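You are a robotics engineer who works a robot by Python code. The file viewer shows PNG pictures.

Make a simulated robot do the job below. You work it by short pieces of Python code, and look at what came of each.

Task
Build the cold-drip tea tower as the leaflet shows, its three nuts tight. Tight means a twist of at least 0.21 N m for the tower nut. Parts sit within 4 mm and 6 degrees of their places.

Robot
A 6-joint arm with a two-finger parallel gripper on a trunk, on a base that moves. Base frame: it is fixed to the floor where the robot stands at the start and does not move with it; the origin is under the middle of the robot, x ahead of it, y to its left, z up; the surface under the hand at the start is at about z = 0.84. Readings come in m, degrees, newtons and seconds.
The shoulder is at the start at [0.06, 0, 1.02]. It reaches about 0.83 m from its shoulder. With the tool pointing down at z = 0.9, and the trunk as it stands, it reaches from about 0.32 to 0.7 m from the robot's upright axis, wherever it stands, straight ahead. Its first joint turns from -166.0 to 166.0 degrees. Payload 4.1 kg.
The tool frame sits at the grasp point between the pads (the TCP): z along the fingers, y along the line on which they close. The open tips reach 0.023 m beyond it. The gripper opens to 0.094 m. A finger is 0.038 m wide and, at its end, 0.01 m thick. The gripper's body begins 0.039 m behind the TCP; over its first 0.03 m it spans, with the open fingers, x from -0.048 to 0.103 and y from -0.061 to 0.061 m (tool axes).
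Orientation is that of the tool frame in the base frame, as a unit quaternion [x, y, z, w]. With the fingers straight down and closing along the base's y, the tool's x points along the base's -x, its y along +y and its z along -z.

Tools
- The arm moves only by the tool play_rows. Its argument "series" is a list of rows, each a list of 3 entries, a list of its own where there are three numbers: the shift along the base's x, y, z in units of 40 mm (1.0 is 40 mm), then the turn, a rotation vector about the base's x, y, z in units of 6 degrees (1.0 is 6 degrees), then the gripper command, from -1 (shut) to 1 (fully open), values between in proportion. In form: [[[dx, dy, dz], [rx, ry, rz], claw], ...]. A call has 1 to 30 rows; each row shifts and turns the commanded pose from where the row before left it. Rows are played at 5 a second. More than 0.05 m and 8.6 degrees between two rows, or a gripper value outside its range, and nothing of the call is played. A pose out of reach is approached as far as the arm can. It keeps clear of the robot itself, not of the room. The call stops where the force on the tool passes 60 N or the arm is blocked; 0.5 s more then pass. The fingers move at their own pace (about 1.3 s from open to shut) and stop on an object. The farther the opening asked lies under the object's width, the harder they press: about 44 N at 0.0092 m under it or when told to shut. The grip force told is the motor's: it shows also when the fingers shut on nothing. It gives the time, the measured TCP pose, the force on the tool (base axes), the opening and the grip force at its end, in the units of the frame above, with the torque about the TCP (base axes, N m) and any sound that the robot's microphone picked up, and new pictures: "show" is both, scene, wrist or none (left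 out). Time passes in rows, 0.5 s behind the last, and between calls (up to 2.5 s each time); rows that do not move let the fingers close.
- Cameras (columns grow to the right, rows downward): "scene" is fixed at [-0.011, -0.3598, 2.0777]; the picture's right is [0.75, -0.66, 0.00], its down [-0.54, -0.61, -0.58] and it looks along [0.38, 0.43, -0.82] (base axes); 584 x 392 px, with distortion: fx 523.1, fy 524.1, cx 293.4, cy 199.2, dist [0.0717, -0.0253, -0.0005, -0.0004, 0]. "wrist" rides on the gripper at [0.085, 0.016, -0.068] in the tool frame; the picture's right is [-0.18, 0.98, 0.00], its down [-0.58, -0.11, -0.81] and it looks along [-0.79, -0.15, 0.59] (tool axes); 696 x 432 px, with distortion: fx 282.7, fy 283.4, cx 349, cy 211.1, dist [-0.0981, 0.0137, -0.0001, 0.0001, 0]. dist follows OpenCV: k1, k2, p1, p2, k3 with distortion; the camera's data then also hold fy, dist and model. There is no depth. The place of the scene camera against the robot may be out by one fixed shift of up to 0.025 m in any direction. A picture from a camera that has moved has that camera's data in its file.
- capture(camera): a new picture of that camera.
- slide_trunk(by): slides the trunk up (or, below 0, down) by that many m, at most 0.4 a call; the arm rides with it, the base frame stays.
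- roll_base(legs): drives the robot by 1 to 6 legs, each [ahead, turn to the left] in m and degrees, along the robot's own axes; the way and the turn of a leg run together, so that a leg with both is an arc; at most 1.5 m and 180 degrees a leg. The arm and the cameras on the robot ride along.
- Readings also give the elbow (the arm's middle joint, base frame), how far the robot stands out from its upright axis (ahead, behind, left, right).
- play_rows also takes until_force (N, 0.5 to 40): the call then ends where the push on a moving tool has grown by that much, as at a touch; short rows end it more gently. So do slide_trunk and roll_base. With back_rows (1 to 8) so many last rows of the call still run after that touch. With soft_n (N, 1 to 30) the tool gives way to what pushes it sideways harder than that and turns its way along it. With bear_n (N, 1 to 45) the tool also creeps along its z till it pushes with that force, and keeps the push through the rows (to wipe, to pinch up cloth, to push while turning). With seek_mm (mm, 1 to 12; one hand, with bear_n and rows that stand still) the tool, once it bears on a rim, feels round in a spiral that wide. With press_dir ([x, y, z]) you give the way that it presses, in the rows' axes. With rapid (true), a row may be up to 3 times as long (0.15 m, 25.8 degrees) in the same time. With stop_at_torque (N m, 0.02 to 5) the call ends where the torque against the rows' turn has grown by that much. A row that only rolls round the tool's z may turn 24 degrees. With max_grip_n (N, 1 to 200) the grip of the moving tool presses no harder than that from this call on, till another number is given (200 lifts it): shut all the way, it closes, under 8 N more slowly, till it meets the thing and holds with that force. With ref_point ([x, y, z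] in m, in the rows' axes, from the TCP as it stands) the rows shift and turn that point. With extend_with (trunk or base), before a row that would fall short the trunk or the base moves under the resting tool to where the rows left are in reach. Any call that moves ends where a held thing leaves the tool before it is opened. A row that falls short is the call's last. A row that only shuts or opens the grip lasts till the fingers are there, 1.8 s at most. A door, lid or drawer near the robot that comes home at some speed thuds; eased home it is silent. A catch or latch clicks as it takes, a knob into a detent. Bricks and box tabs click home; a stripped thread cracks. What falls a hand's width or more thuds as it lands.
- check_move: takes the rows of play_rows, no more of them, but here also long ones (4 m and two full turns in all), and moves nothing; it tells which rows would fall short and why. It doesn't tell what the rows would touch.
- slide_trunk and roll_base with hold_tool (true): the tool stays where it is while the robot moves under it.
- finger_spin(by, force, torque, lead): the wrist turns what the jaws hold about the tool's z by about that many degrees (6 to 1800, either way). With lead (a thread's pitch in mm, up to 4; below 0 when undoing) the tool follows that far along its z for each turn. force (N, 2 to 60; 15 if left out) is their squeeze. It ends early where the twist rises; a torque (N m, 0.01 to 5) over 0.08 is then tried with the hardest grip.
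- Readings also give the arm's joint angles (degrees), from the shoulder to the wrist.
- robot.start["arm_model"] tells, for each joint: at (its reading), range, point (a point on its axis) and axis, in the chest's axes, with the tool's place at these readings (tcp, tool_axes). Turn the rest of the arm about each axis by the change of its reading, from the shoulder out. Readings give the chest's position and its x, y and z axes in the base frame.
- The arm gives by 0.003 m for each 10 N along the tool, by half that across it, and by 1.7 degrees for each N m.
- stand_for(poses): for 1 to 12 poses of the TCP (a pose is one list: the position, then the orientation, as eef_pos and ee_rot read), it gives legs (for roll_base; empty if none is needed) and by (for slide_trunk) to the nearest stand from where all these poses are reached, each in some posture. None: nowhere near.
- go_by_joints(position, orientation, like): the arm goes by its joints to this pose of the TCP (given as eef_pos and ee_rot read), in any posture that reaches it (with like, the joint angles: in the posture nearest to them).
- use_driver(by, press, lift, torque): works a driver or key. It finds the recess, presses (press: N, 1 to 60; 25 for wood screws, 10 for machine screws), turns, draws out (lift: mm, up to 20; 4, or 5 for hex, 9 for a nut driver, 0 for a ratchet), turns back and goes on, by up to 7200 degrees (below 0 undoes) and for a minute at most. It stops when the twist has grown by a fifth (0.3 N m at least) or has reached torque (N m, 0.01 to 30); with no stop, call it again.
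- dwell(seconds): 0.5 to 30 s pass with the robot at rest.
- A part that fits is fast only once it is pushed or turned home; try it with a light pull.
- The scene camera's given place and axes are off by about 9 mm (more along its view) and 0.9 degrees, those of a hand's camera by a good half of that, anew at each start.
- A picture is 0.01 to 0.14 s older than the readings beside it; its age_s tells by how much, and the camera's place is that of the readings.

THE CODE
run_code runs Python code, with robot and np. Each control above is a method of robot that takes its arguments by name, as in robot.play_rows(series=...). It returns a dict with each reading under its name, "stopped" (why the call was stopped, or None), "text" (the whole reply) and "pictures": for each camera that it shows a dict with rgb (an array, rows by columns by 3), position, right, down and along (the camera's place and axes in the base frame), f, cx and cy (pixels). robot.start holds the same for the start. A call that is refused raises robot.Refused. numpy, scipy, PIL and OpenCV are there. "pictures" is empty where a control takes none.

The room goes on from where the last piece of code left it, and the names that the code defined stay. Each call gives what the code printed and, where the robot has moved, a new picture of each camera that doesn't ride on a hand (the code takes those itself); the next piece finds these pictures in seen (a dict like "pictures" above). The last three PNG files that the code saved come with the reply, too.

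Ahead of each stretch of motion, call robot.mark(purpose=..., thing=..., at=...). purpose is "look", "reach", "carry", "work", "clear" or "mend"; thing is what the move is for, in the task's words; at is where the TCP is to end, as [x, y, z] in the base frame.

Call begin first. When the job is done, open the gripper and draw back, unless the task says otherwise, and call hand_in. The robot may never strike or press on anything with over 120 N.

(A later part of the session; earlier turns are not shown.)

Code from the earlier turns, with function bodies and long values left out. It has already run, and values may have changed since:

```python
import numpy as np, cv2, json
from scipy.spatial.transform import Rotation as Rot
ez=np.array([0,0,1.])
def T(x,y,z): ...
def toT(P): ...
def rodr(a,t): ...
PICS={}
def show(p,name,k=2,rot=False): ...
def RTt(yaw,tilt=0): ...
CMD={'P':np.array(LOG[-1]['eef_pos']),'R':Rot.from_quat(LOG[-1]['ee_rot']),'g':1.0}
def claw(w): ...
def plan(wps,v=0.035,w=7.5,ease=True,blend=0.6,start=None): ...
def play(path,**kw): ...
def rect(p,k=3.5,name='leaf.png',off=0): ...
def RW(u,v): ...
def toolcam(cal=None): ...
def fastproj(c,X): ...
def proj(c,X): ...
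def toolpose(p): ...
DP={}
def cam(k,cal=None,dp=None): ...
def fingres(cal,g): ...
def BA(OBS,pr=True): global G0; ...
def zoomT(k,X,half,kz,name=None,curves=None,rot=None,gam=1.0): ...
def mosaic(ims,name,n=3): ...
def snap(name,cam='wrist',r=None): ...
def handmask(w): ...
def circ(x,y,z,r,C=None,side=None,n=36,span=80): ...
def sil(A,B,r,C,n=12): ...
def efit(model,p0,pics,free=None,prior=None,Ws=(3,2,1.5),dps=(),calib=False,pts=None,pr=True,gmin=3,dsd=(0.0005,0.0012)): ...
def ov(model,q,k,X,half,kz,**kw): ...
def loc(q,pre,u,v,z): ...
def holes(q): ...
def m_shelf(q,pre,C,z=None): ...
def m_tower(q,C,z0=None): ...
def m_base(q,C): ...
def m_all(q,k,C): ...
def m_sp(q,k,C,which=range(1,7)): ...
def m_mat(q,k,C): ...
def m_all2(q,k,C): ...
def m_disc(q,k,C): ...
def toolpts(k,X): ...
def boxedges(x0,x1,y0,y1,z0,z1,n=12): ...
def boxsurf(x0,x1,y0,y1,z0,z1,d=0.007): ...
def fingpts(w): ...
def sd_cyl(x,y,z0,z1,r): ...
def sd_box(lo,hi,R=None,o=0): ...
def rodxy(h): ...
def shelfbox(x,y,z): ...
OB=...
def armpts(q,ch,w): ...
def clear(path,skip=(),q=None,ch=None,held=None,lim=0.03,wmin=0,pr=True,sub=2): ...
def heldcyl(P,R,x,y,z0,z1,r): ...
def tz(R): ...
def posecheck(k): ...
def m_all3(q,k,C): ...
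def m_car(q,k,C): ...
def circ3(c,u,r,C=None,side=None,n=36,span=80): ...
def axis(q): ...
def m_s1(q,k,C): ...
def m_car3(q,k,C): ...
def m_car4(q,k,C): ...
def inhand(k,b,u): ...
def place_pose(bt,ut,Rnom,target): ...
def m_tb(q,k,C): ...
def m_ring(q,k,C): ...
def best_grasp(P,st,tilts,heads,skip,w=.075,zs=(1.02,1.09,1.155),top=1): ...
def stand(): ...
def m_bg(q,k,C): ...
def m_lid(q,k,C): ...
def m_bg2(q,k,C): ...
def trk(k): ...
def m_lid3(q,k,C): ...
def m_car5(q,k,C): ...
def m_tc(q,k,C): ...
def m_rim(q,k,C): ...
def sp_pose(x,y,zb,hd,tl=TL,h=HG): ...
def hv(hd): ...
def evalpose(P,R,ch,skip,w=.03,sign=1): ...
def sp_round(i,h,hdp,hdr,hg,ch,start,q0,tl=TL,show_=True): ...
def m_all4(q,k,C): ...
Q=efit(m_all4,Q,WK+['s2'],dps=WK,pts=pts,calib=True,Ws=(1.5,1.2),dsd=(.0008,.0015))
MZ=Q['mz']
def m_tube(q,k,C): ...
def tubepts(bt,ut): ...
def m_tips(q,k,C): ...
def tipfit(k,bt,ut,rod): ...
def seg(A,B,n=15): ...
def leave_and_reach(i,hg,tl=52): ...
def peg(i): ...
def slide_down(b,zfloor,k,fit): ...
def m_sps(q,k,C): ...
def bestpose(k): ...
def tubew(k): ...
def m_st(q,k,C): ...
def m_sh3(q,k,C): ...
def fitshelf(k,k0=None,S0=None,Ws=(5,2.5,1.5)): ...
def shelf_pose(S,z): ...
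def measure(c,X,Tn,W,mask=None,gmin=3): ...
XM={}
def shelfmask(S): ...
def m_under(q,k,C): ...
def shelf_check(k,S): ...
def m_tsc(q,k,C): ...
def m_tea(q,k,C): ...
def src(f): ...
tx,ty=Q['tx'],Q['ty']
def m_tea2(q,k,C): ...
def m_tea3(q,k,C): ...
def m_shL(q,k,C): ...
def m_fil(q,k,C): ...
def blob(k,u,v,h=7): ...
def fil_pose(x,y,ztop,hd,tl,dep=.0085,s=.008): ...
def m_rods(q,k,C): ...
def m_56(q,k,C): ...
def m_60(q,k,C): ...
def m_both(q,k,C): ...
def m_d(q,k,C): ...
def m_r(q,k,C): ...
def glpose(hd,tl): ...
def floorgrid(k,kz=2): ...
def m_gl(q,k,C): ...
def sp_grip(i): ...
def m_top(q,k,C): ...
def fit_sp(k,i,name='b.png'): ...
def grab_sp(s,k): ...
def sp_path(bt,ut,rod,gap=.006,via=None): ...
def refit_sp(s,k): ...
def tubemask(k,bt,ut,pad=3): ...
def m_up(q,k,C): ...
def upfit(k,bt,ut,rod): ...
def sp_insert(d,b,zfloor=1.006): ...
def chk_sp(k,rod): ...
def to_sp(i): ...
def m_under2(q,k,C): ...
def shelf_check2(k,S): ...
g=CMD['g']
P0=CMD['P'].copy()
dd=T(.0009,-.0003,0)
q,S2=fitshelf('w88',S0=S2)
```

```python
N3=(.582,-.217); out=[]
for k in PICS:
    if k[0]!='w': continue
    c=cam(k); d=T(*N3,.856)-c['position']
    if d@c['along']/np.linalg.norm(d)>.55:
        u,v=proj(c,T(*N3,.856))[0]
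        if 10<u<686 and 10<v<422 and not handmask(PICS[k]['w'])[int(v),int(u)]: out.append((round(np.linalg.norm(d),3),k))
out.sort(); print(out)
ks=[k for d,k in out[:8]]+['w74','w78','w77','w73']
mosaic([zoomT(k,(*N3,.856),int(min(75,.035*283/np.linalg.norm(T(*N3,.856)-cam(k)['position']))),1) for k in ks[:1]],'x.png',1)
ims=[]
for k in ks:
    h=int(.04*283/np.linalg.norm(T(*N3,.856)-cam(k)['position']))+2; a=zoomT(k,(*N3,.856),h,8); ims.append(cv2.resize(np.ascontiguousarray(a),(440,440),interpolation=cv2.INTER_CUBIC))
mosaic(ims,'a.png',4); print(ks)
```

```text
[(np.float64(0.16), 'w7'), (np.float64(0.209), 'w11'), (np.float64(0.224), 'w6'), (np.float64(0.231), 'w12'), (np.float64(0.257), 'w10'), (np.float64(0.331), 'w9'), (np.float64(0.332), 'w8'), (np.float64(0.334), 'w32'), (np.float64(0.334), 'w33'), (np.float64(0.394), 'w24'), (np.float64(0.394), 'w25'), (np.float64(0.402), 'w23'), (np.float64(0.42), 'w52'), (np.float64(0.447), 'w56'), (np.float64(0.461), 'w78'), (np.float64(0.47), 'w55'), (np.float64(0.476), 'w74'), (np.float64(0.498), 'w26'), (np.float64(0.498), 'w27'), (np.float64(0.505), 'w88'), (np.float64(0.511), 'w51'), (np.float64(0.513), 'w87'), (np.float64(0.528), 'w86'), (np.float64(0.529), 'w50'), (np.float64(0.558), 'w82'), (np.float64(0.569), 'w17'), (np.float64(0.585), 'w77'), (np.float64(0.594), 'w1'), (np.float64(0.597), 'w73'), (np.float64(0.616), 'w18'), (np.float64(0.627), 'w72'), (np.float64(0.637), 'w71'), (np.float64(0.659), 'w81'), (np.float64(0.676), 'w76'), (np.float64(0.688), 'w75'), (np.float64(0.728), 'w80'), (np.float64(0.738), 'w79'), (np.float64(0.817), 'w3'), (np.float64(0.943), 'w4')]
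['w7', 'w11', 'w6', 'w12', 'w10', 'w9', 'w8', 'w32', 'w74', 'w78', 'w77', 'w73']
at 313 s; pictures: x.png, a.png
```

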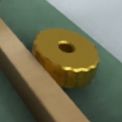

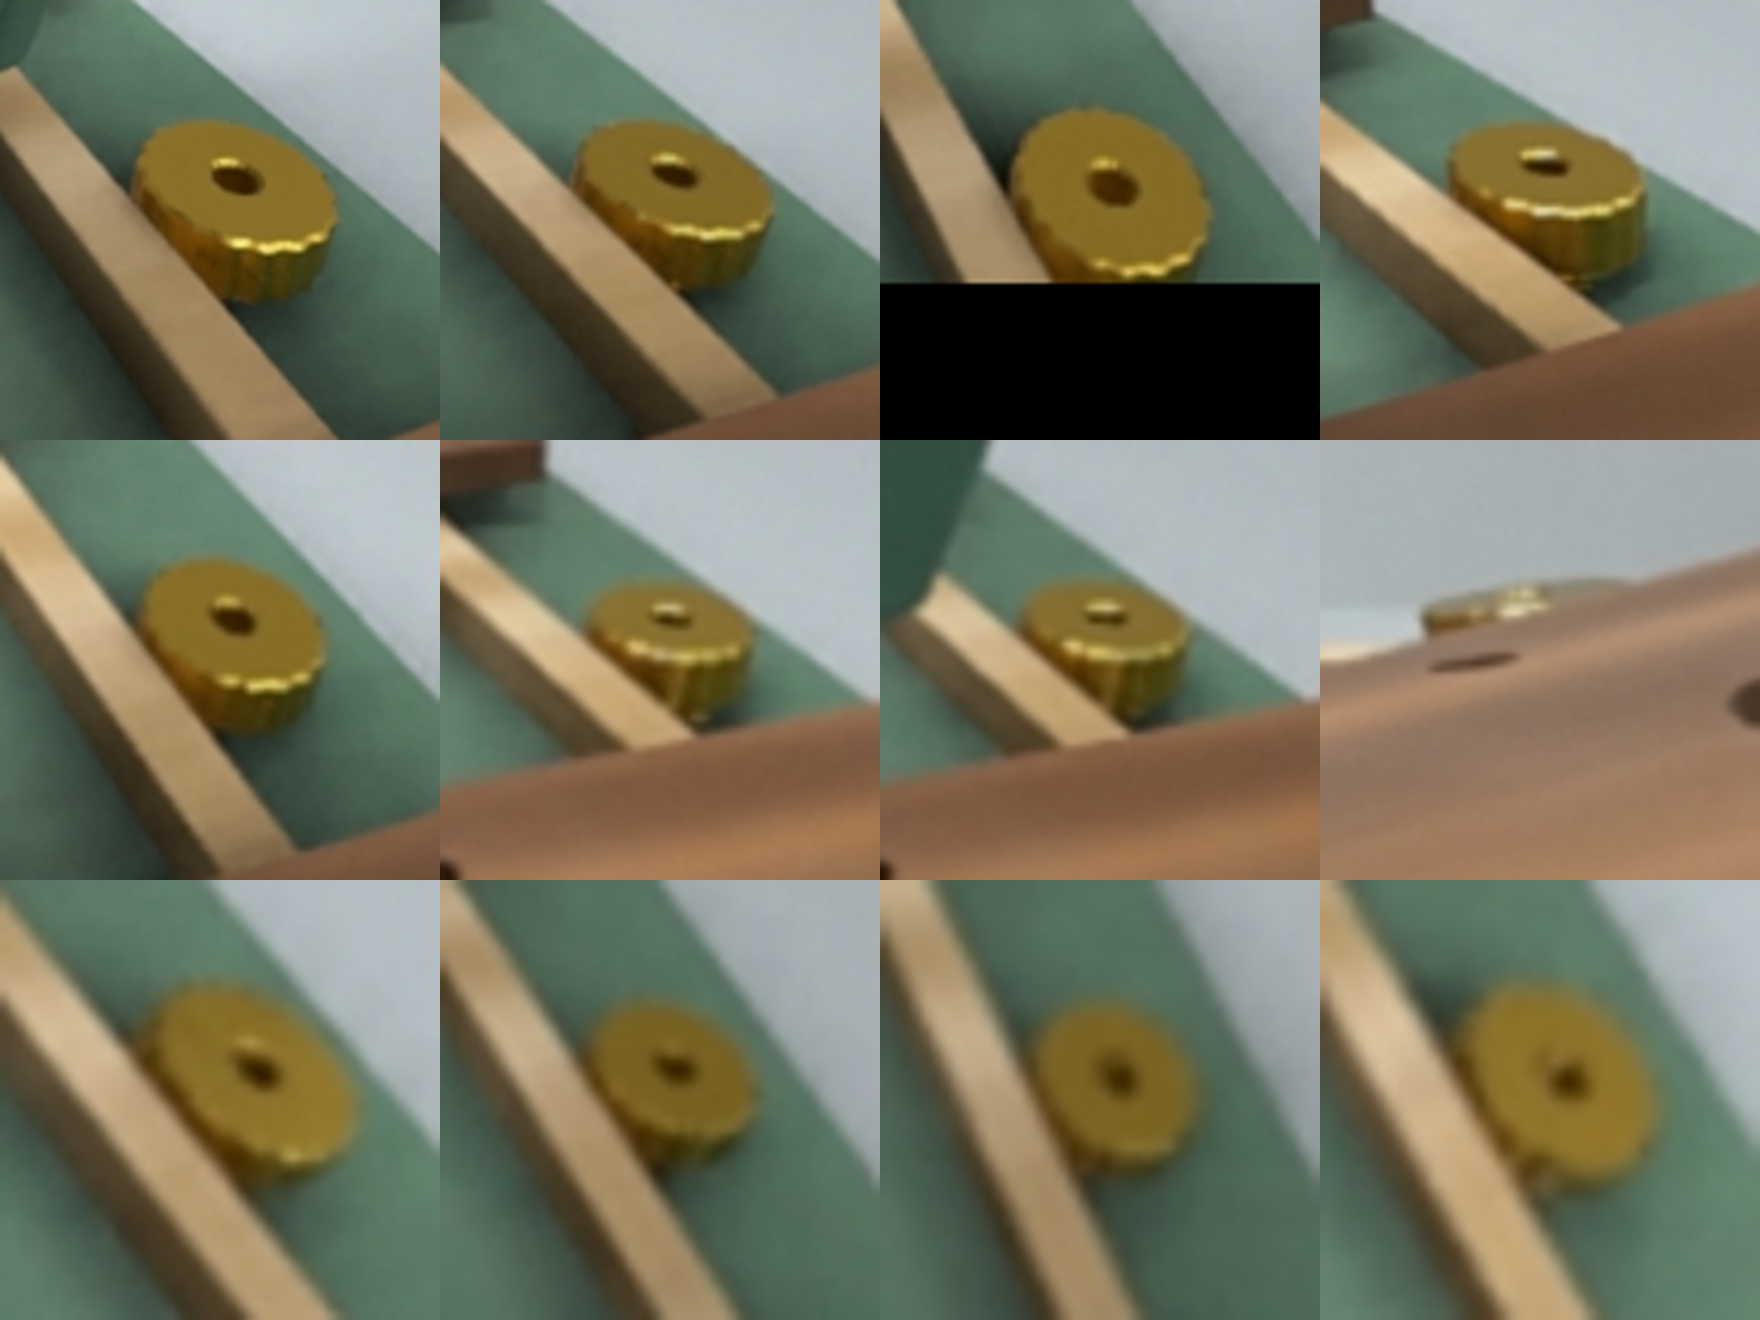

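```python
def m_nut(q,k,C):
    b=np.array([q['x'],q['y'],q['z']]); u=axis(q)   # top centre
    return [circ3(b-.0004*u,u,q['r'],C,'far',span=88,n=48),circ3(b,u,q['ri'],C,'near',n=16,span=80),circ3(b-q['t']*u,u,q['r'],C,'near',span=70,n=32)]+sil(b-.002*u,b-(q['t']-.002)*u,q['r'],C,4)
def m_nb(q,k,C):
    cs=m_nut(q,k,C); out=[]
    for X,t in cs:   # drop what the batten hides
        s=(q['b1']-C[1])/(X[:,1]-C[1]); z=C[2]+s*(X[:,2]-C[2]); ok=z>q['bz']+.0008
        out.append((X[ok],t[ok]) if not hasattr(m_nb,'ok') else (X,t))
    return cs[:2]+[seg((.57,q['b1'],q['bz']),(.61,q['b1'],q['bz']),0+8) ,seg((.56,q['b0'],q['bz']),(.61,q['b0'],q['bz']),10),seg((.56,q['b0'],MZ),(.61,q['b0'],MZ),10)]
hs=[]
for k,(u,v) in dict(w7=(236,179),w6=(232,188)).items(): pass
n0=dict(x=.580,y=-.2165,z=.865,ax=0,ay=0,r=.016,ri=.0038,t=.012,b1=-.198,b0=-.186,bz=.861)
ims=[ov(m_nb,n0,k,(*N3,.856),h,z) for k,h,z in (('w7',72,4),('w11',56,5),('w6',56,5),('w12',50,6),('w10',46,6),('w74',26,11))]
mosaic(ims,'a.png',3)
```

```text
at 313 s; pictures: a.png
```

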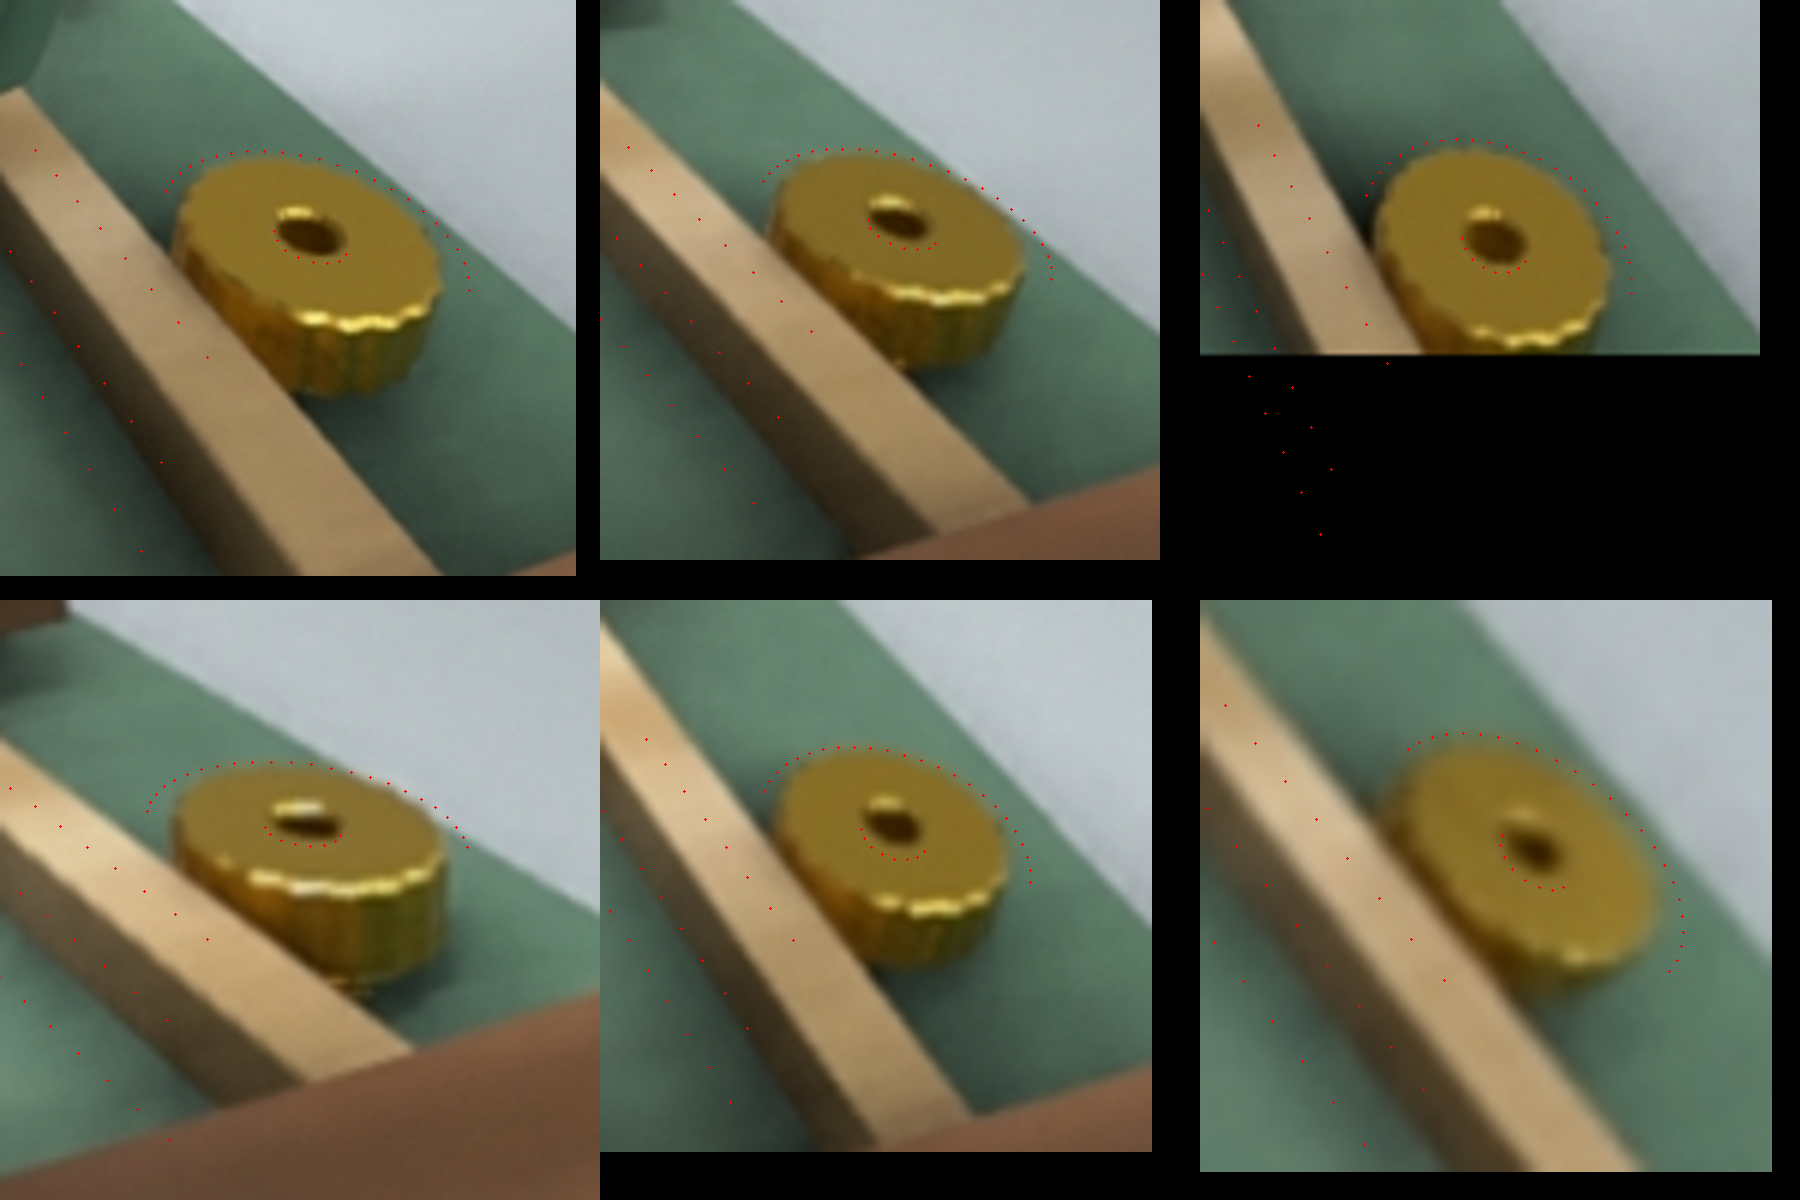

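```python
def m_nb(q,k,C):
    b=np.array([q['x'],q['y'],q['z']]); a=np.radians(np.linspace(185,265,12))
    low=(np.c_[b[0]+q['r']*np.cos(a),b[1]+q['r']*np.sin(a),0*a+b[2]-q['t']],np.c_[-np.sin(a),np.cos(a),0*a])
    return m_nut(q,k,C)[:2]+([low] if k in('w7','w11','w12','w10') else [])+[seg((.55,q['b1'],q['bz']),(.63,q['b1']-.0006,q['bz']),16),seg((.55,q['b0'],q['bz']),(.63,q['b0']-.0006,q['bz']),16)]
n0=dict(x=.5805,y=-.2165,z=.865,ax=0,ay=0,r=.014,ri=.0034,t=.012,b1=-.2025,b0=-.1925,bz=.861)
NB=efit(m_nb,n0,['w7','w11','w6','w12','w10','w74','w78'],free=['x','y','z','r','ri','t','b1','b0','bz'],Ws=(3,2,1.5),gmin=2)
ims=[ov(m_nb,NB,k,(*N3,.856),h,z) for k,h,z in (('w7',72,4),('w11',56,5),('w6',56,5),('w12',50,6),('w10',46,6),('w74',26,11))]
mosaic(ims,'a.png',3)
ims=[zoomT(k,(.70,.566,.856),28,10) for k in ['w3','w28','w34','w35','w39','w40']]; mosaic(ims,'b.png',3)
```

```text
x=581.2(0.1) y=-217.4(0.1) z=865.0(0.1) r=13.3(0.0) ri=3.5(0.1) t=10.8(0.1) b1=-202.2(0.1) b0=-190.5(0.1) bz=861.8(0.1)
   {'w7': (67, 0.32), 'w11': (69, 0.28), 'w6': (54, 0.21), 'w12': (72, 0.24), 'w10': (76, 0.6), 'w74': (64, 0.14), 'w78': (64, 0.15)}
at 313 s; pictures: a.png, b.png
```

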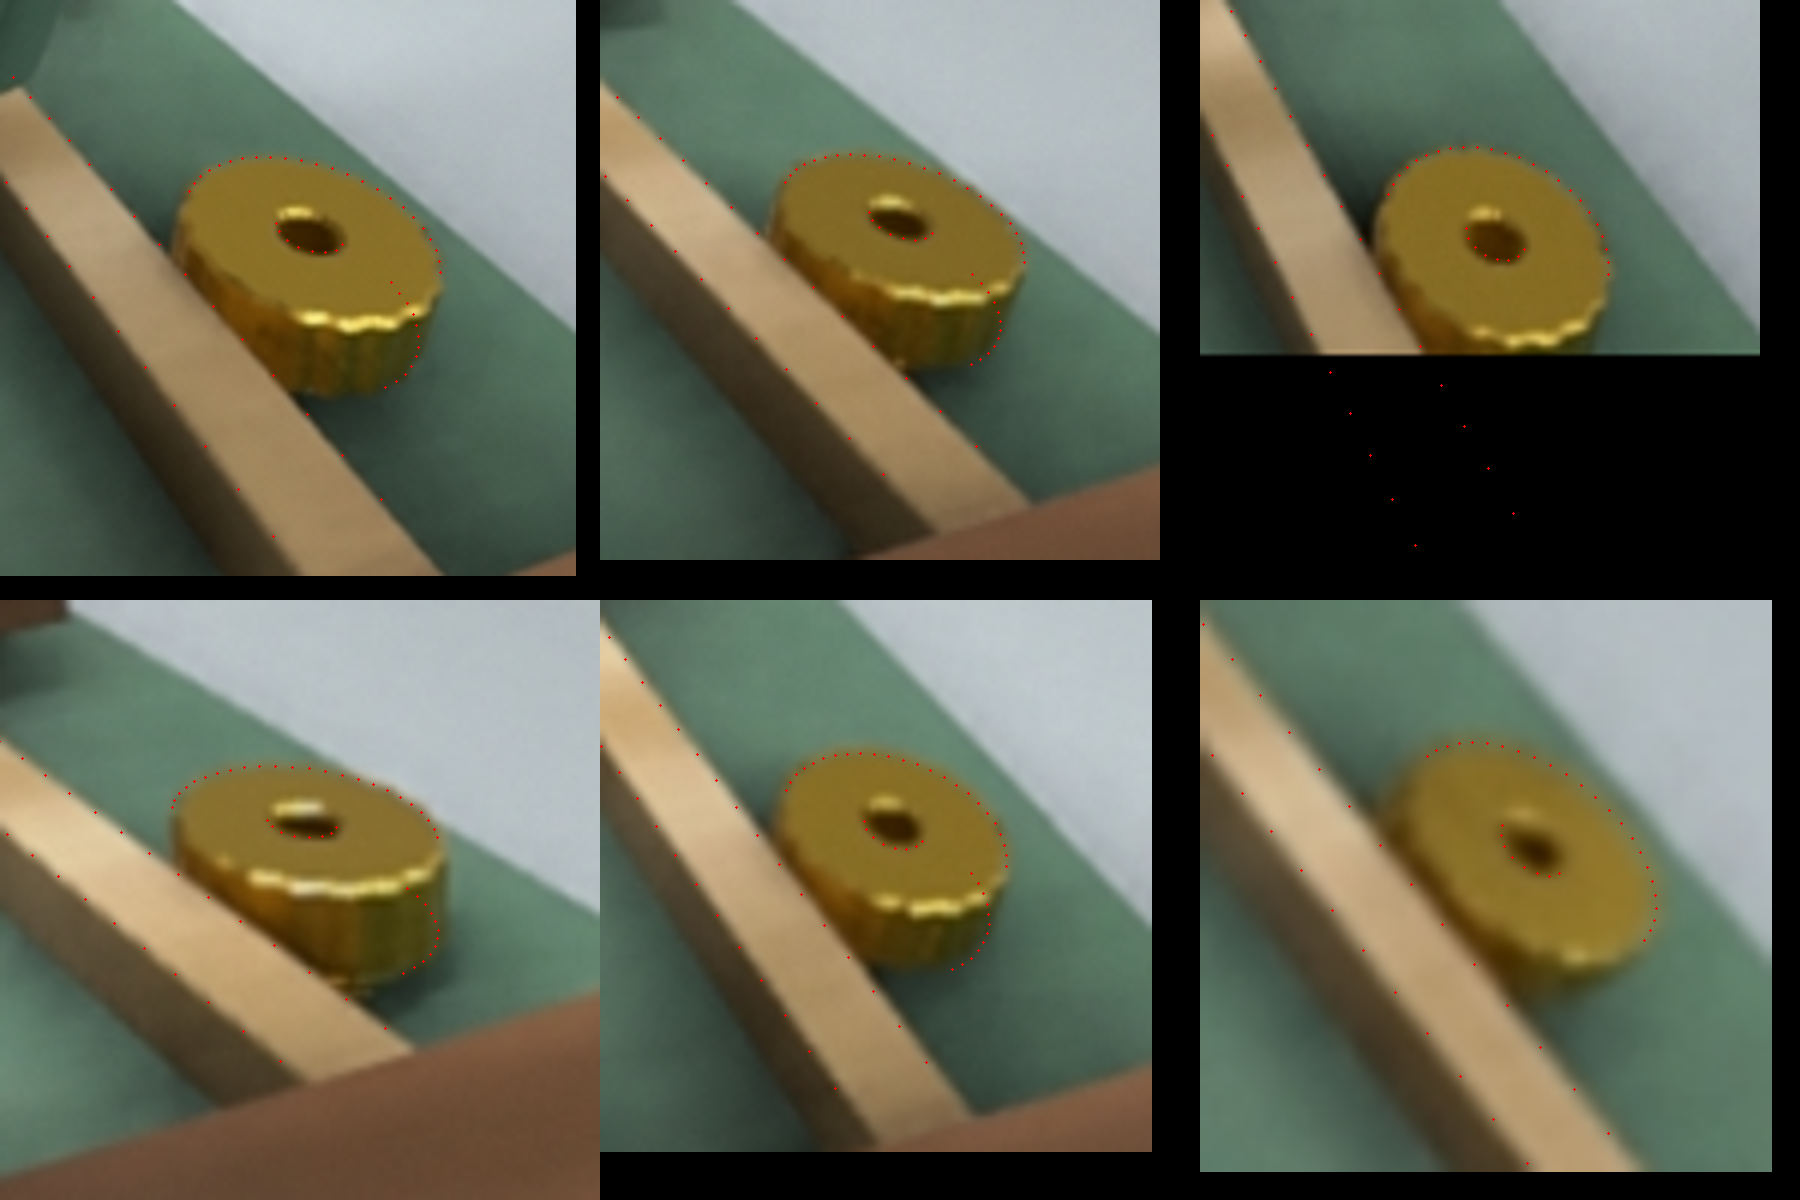

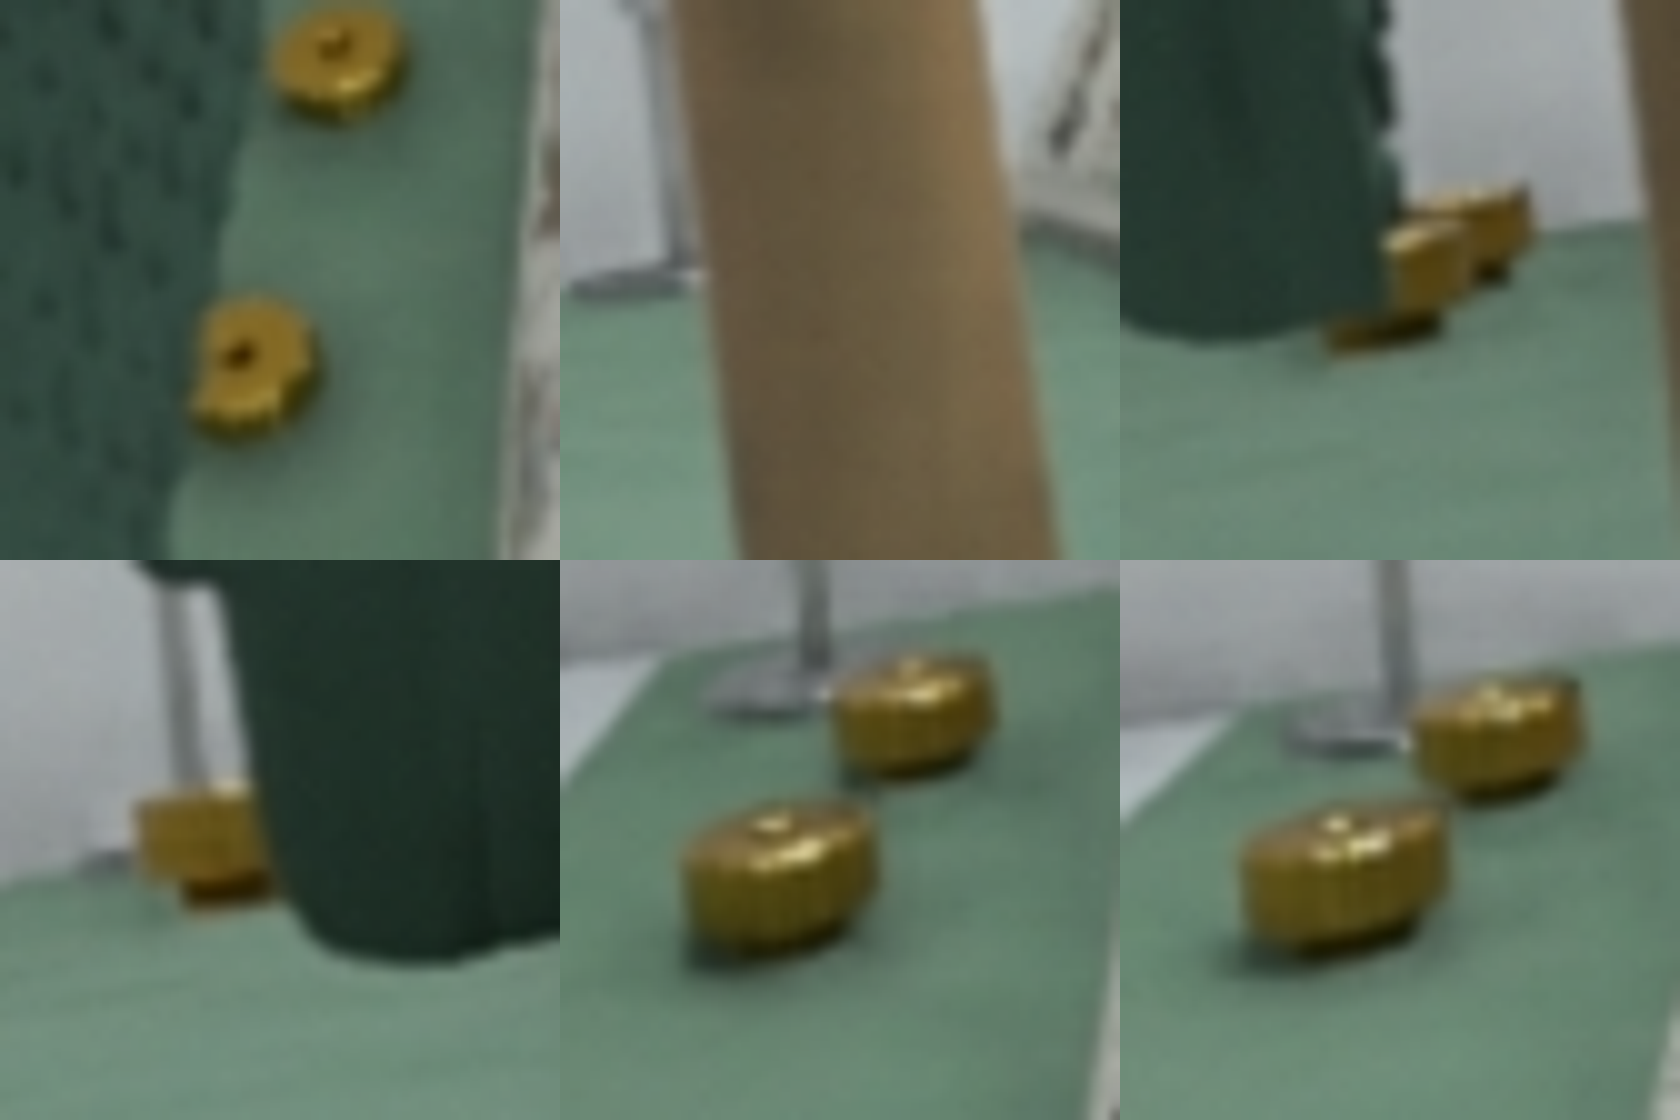

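```python
OB['shU']=shelfbox(tx,ty,1.141); OB['bat']=sd_box((.35,-.2025,.84),(.83,-.190,.8615)); OB['bat2']=sd_box((.35,-.086,.84),(.83,-.073,.8615))
NOF=.006; Rn=RTt(90,0); Pn=T(NB['x'],NB['y']-NOF,.8755); t0=toT(CMD['P']); g0=claw(.008)
p1=plan([(T(t0[0],t0[1],1.205),None,None),(T(.535,-.03,1.215),RTt(25,0),claw(.03)),(T(.57,-.16,1.14),RTt(60,0),claw(.046)),(Pn+[0,0,.11],Rn,None),(Pn+[0,0,.035],Rn,None)],start=(CMD['P'],CMD['R'],g0),v=.034)
qs,bb_=clear(p1+plan([(Pn,None,None)],start=p1[-1]),lim=.04)
assert min(v[0] for n,v in bb_.items() if n not in('shU','bat','mat'))>.01
robot.mark(purpose='clear',thing='upper shelf',at=T(t0[0],t0[1],1.205).tolist())
r=play([(CMD['P'],CMD['R'],g0)])
robot.mark(purpose='reach',thing='nut',at=Pn.tolist())
r=play(p1)
snap('w89'); snap('s89','scene'); trk('w89'); show(PICS['w89'],'a.png',2,True)
n1=efit(m_nut,NB,['w89'],free=['x','y','z','t','ri'],prior=dict(z=(.8648,.0007)),Ws=(5,3,1.5),gmin=2)
ov(m_nut,n1,'w89',(n1['x'],n1['y'],.86),60,8,name='b.png');
```

```text
n 22 maxerr 0.0 qmin [-33.  12.  90.  -0.  31. -98.] qmax [  8.  49. 103.  -0.  74.  34.] maxstep [ 4.  4.  3.  0.  5. 11.] end [  8.  49. 100.  -0.  31. -98.]
   clear: shU -1@0 finger, bat 2@20 finger, mat 4@21 finger, uB 36@0 finger, rodB 39@1 finger
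t 314.7 stop: None | P [0.5076 0.0934 1.1466] z [ 0.0015 -0.0042 -1.    ] x [-1.      0.0077 -0.0015] | F [-0.3  0.3 -0.6] M [ 0.03  0.02 -0.02] | w 0.0087 g 0.0 | q [-33.6, 19.6, 0.0, 94.8, -0.4, 65.7, 34.3]
    {'mean force': [-0.09, 0.04, 0.23], "joints allow a turn about the tool's z of": [130.0, -200.0]}
    err mm [-0.1  0.2 -0.2] deg [0. 0. 0.]
t 318.9 stop: None | P [ 0.5812 -0.2226  0.912 ] z [ 0.0066  0.0078 -0.9999] x [-0.0039 -1.     -0.0078] | F [-1.1 -0.2 -0.7] M [-0.01  0.02 -0.03] | w 0.0458 g 0.0 | q [8.2, 44.0, 0.0, 102.1, 0.9, 33.7, -98.8]
    {"joints allow a turn about the tool's z of": [270.0, -70.0]}
    err mm [-0.   0.9  1.5] deg [ 0.45 -0.38 -0.23]
true-cmd mm [0.6 0.7 1.1] deg [ 0.42 -0.33 -0.14] true [ 0.5818 -0.2227  0.9116]
x=581.7(0.1) y=-216.8(0.3) z=865.2(0.4) t=11.2(0.4) ri=3.8(0.1)
   {'w89': (55, 0.23)}
at 319 s; pictures: scene, a.png, b.png
```

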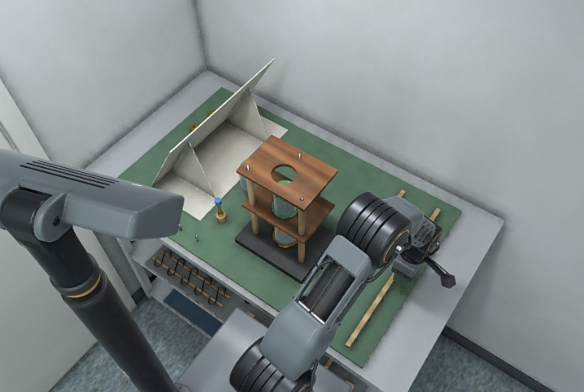

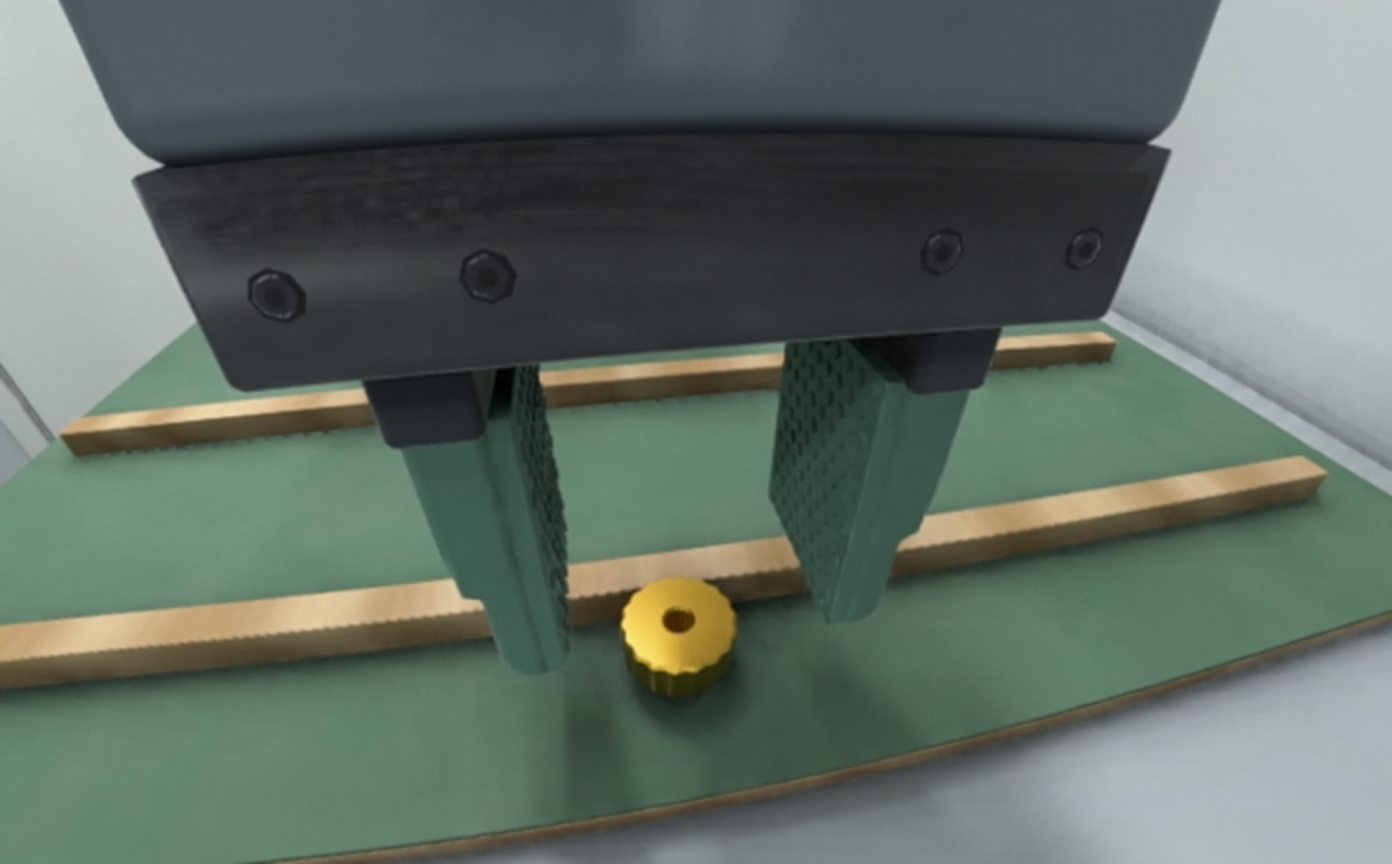

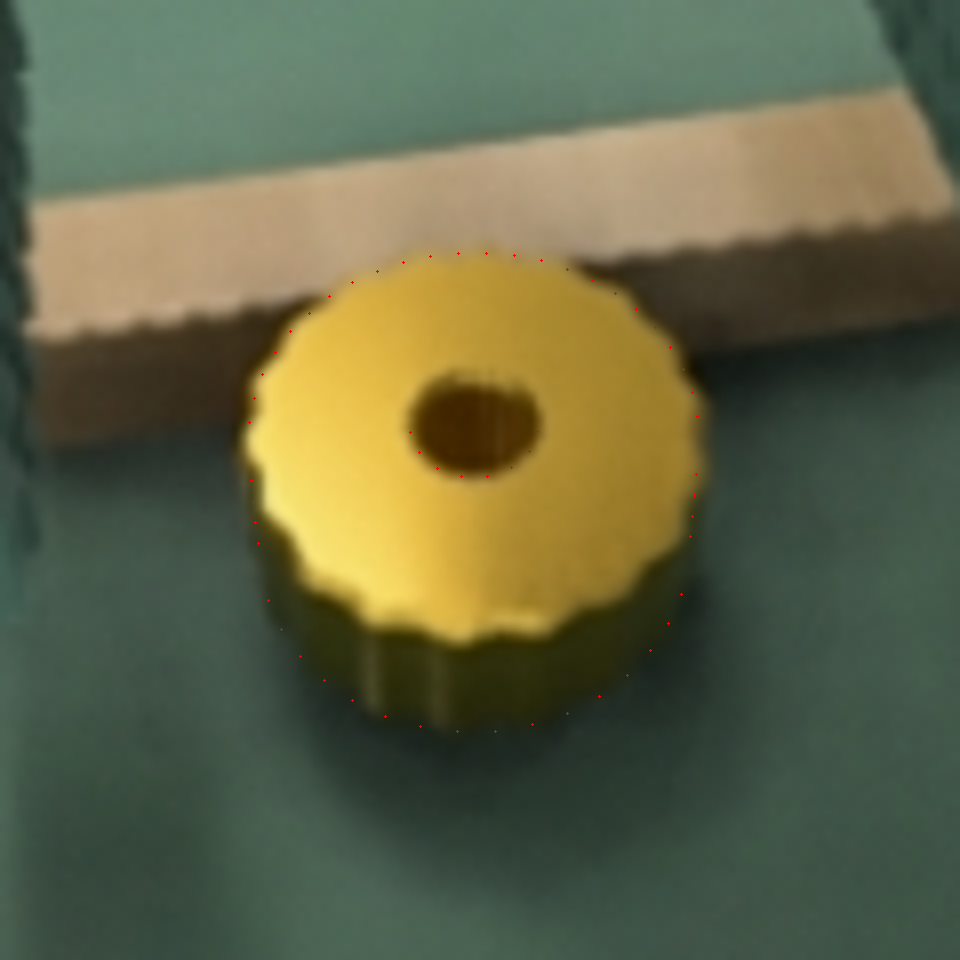

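```python
Rn2=Rot.from_rotvec(T(-.3,.25,0),degrees=True)*Rn
P1=CMD['P']+T(0,-.0007,-.036)
r=play(plan([(P1+[0,0,.018],Rn2,claw(.04)),(P1,Rn2,None)],v=.005,ease=False),until_force=4)
assert not r['stopped']
r=play([(CMD['P'],CMD['R'],-1.0)],max_grip_n=30)
snap('w90'); trk('w90')
n2=efit(m_nut,n1,['w90'],free=['x','y','z','ax','ay'],prior=dict(z=(.8648,.0007),ax=(0,.001),ay=(0,.001)),Ws=(5,3,1.5),gmin=2)
ov(m_nut,n2,'w90',(n1['x'],n1['y'],.86),100,5,name='b.png')
bt,ut=inhand('w90',np.array([n2['x'],n2['y'],n2['z']]),ez); print(bt*1000,ut)
```

```text
t 321.2 stop: None | P [ 0.5803 -0.2234  0.8758] z [ 0.0041 -0.0019 -1.    ] x [ 0.0004 -1.      0.0019] | F [-0.   0.3 -0.4] M [0.01 0.04 0.01] | w 0.04 g 0.1 | q [8.1, 49.1, 0.0, 100.7, -0.1, 29.9, -97.9]
    {"joints allow a turn about the tool's z of": [270.0, -70.0]}
    err mm [-0.9  0.7  1.3] deg [ 0.19 -0.48  0.03]
t 322.2 stop: None | P [ 0.5804 -0.2233  0.8759] z [ 0.0056 -0.0007 -1.    ] x [ 0.0004 -1.      0.0007] | F [ 0.1 -0.4  0.5] M [-0.01  0.02  0.03] | w 0.0268 g 28.2 | q [8.1, 49.1, 0.0, 100.7, -0.1, 29.9, -97.9]
    {'mean force': [-0.01, 0.05, 0.16], "joints allow a turn about the tool's z of": [270.0, -70.0]}
    err mm [-0.8  0.8  1.4] deg [ 0.26 -0.57  0.03]
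true-cmd mm [-0.1  0.5  1. ] deg [ 0.2  -0.54  0.01] true [ 0.5811 -0.2236  0.8755]
x=581.2(0.1) y=-216.5(0.3) z=865.1(0.3) ax=-0.5(0.7) ay=-0.4(0.6)
   {'w90': (36, 0.2)}
[-7.0837 -0.0515 10.35  ] [ 0.0018 -0.005  -1.    ]
at 322 s; pictures: scene, b.png
```

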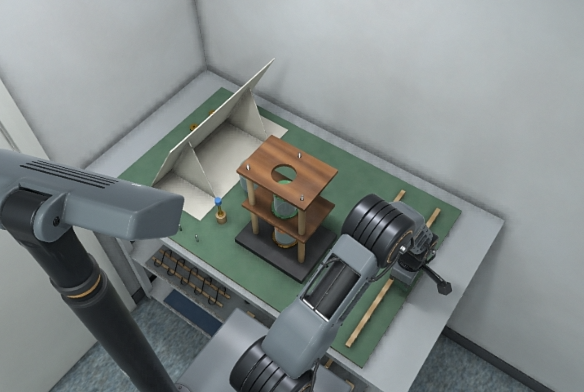

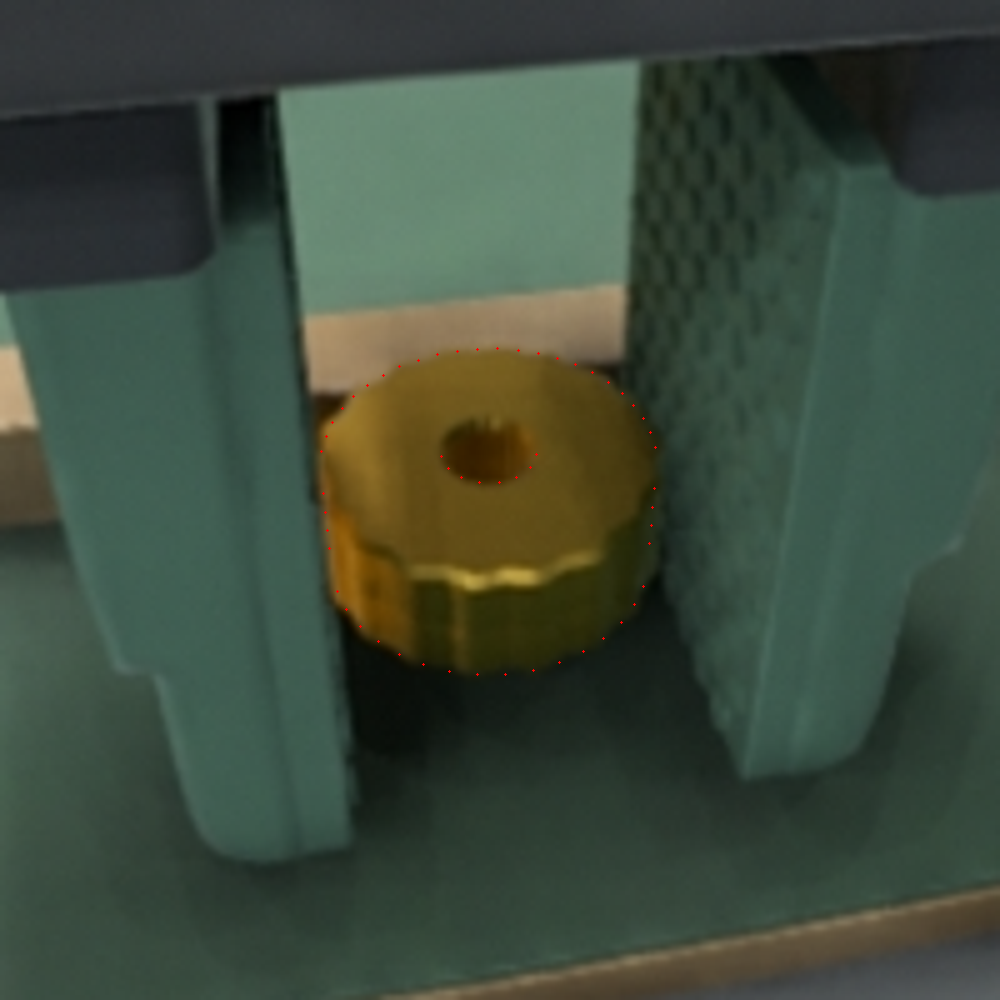

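```python
NH=.0168
Pp,Rp=place_pose(bt,ut,RTt(165,0),(*rodxy('A'),Q['tz']+.006+NH)); print(toT(Pp))
P0=CMD['P'].copy()
hd=heldcyl(CMD['P'],CMD['R'],n2['x'],n2['y'],.848,.865,.0135)
pc=plan([(P0+T(0,-.002,.035),None,None),(T(.55,-.17,1.10),RTt(120,0),None),(T(.50,-.06,1.215),RTt(155,0),None),(Pp+[0,0,.024],Rp,None),(Pp,Rp,None)],v=.032)
qs,bb_=clear(pc,held=hd,lim=.04)
assert min(v[0] for n,v in bb_.items() if n not in('rodA','bat','mat'))>.01
robot.mark(purpose='carry',thing='nut',at=(Pp-[0,0,.007]).tolist())
r=play(pc)
snap('w91'); snap('s91','scene'); trk('w91'); show(PICS['w91'],'a.png',2,True)
```

```text
[0.4791 0.0177 1.1892]
n 17 maxerr 0.0 qmin [ -26.    4.  101.   -1.   32. -140.] qmax [  8.  47. 107.   0.  73. -98.] maxstep [5. 5. 2. 0. 4. 4.] end [ -26.    6.  105.    0.   68. -139.]
   clear: bat 3@0 held, rodA 10@16 finger, mat 16@0 held, shU 22@16 held, uA 32@16 held
t 326.1 stop: None | P [0.4779 0.0197 1.1903] z [ 0.0024  0.0097 -1.    ] x [ 0.9664 -0.2572 -0.0001] | F [-0.6  0.1 -0.4] M [0.01 0.02 0.  ] | w 0.0253 g 26.5 | q [-26.5, 6.0, 0.0, 105.0, 0.5, 68.6, -138.8]
    {"joints allow a turn about the tool's z of": [310.0, -30.0]}
    err mm [-1.1  2.   1.1] deg [0.3  0.03 0.1 ]
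true-cmd mm [-0.7  2.2  1.4] deg [ 0.3  -0.04  0.2 ] true [0.4783 0.0199 1.1906]
at 326 s; pictures: scene, a.png
```

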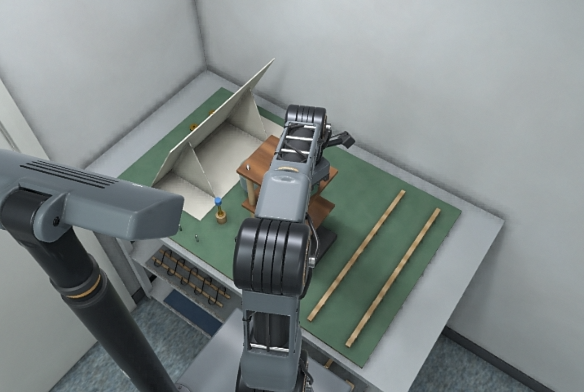

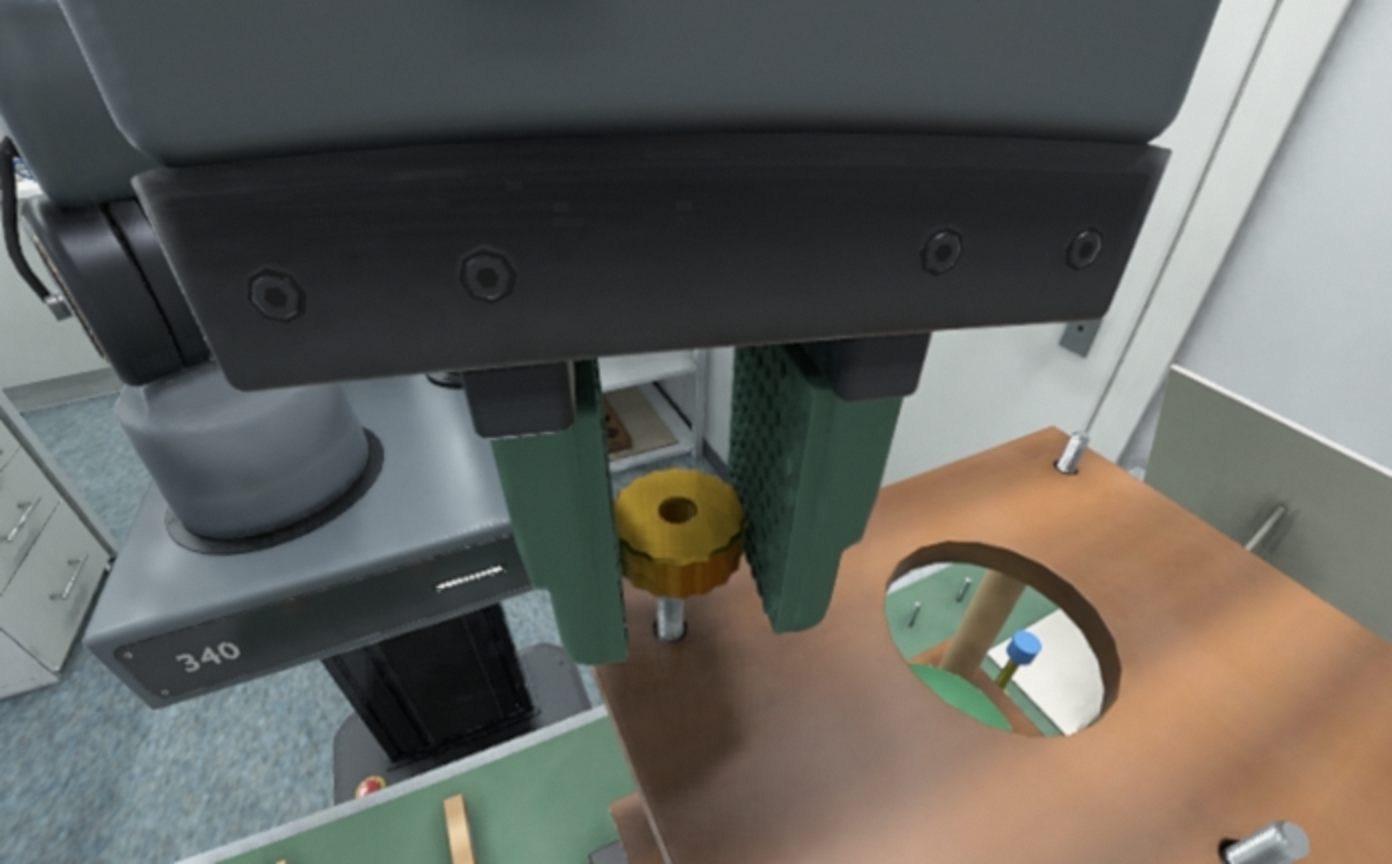

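```python
NUTS=''
def m_upsh(q,k,C):
    qq=dict(Q,ux=q['sx'],uy=q['sy'],ua=q['sa']*10); z=1.1408; L=lambda u,v,z=z:loc(qq,'u',u,v,z); f,b,w=-Q['sf'],Q['sb'],Q['sw']
    cs=[circ(*L(0,0),.0288,n=48),seg(L(f,-w),L(f,w),30),seg(L(b,-w),L(b,w),30),seg(L(f,w),L(b,w),24),seg(L(f,-w),L(b,-w),24)]
    for n in 'ABC':
        if n in NUTS: continue
        x,y=rodxy(n); cs+=sil((x,y,1.143),(x,y,1.154),.00285,C,10)+[circ(*L(*holes(Q)[n]),.004,C,'near',n=14,span=70)]
    return cs
def nutmask(k,bt,ut,pad=3):
    c=cam(k); Pt,Rt=c['tool']; X=np.array([bt+[.0135*np.cos(a),.0135*np.sin(a),z] for a in np.linspace(0,6.28,24) for z in (0,.012)])@Rt.T+Pt; m=np.zeros((432,696),np.uint8)
    cv2.fillConvexPoly(m,cv2.convexHull(proj(c,X).round().astype(np.int32)),1); return cv2.dilate(m,np.ones((2*pad+1,2*pad+1),np.uint8))
SU=dict(sx=.508,sy=.0939,sa=Q['ta']/10)
def nutfit(k,bt,ut,rod,sd=.0005):
    global SU
    DP.pop(k,None); XM['on']=nutmask(k,bt,ut)
    s=efit(m_upsh,SU,[k],dps=[k],prior=dict(sx=(SU['sx'],sd),sy=(SU['sy'],sd),sa=(SU['sa'],sd)),Ws=(6,3,1.5),dsd=(.0015,.002)); XM['on']=None; trk(k)
    Pt,Rt=cam(k)['tool']; b=toT(Pt+Rt@bt); u=toT(Rt@ut)
    n=efit(m_nut,dict(n2,x=b[0],y=b[1],z=b[2],ax=u[0]/10,ay=u[1]/10),[k],free=['x','y','z','ax','ay'],prior=dict(z=(b[2],.0003),ax=(u[0]/10,.002),ay=(u[1]/10,.002)),Ws=(4,2,1.5),gmin=2)
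    b2=np.array([n['x'],n['y'],n['z']]); print('in hand now',inhand(k,b2,axis(n))[0]*1000,inhand(k,b2,axis(n))[1]); bot=b2-u*NH
    d=rodxy(rod)-bot[:2]; print('nut bottom',bot,'axis',u,'need mm',d*1000,'gap',(bot[2]-Q['tz'])*1000)
    C=toT(cam(k)['position']); cu=[a for a,_ in m_upsh(s,k,C)+m_nut(n,k,C)]
    zoomT(k,(*rodxy(rod),Q['tz']+.005),70,7,name='a.png',curves=cu); a=zoomT(k,(*rodxy(rod),Q['tz']+.005),360,2,curves=cu); mosaic([a[300:1000]],'b.png',1)
    return d,bot,s,inhand(k,b2,u)[0]
d,bot,s,bt=nutfit('w91',bt,ut,'A')
```

```text
sx=507.2(0.1) sy=94.2(0.1) sa=-2.0(0.1)
   {'w91': (151, 0.22)}
   dp w91 [-0.51  0.1   0.55] [ 0.04 -0.01 -0.13]
true-cmd mm [-1.2  2.3  2. ] deg [ 0.34 -0.04  0.08] true [0.4778 0.02   1.1911]
x=472.6(0.2) y=21.4(0.1) z=1180.8(0.2) ax=6.2(1.1) ay=-3.5(1.5)
   {'w91': (27, 0.41)}
in hand now [-5.3991  0.1615 10.3116] [ 0.0696  0.0073 -0.9975]
nut bottom [0.4726 0.0215 1.164 ] axis [-0.0008 -0.006   1.    ] need mm [-0.3545 -1.805 ] gap 7.999552109055674
at 326 s; pictures: a.png, b.png
```

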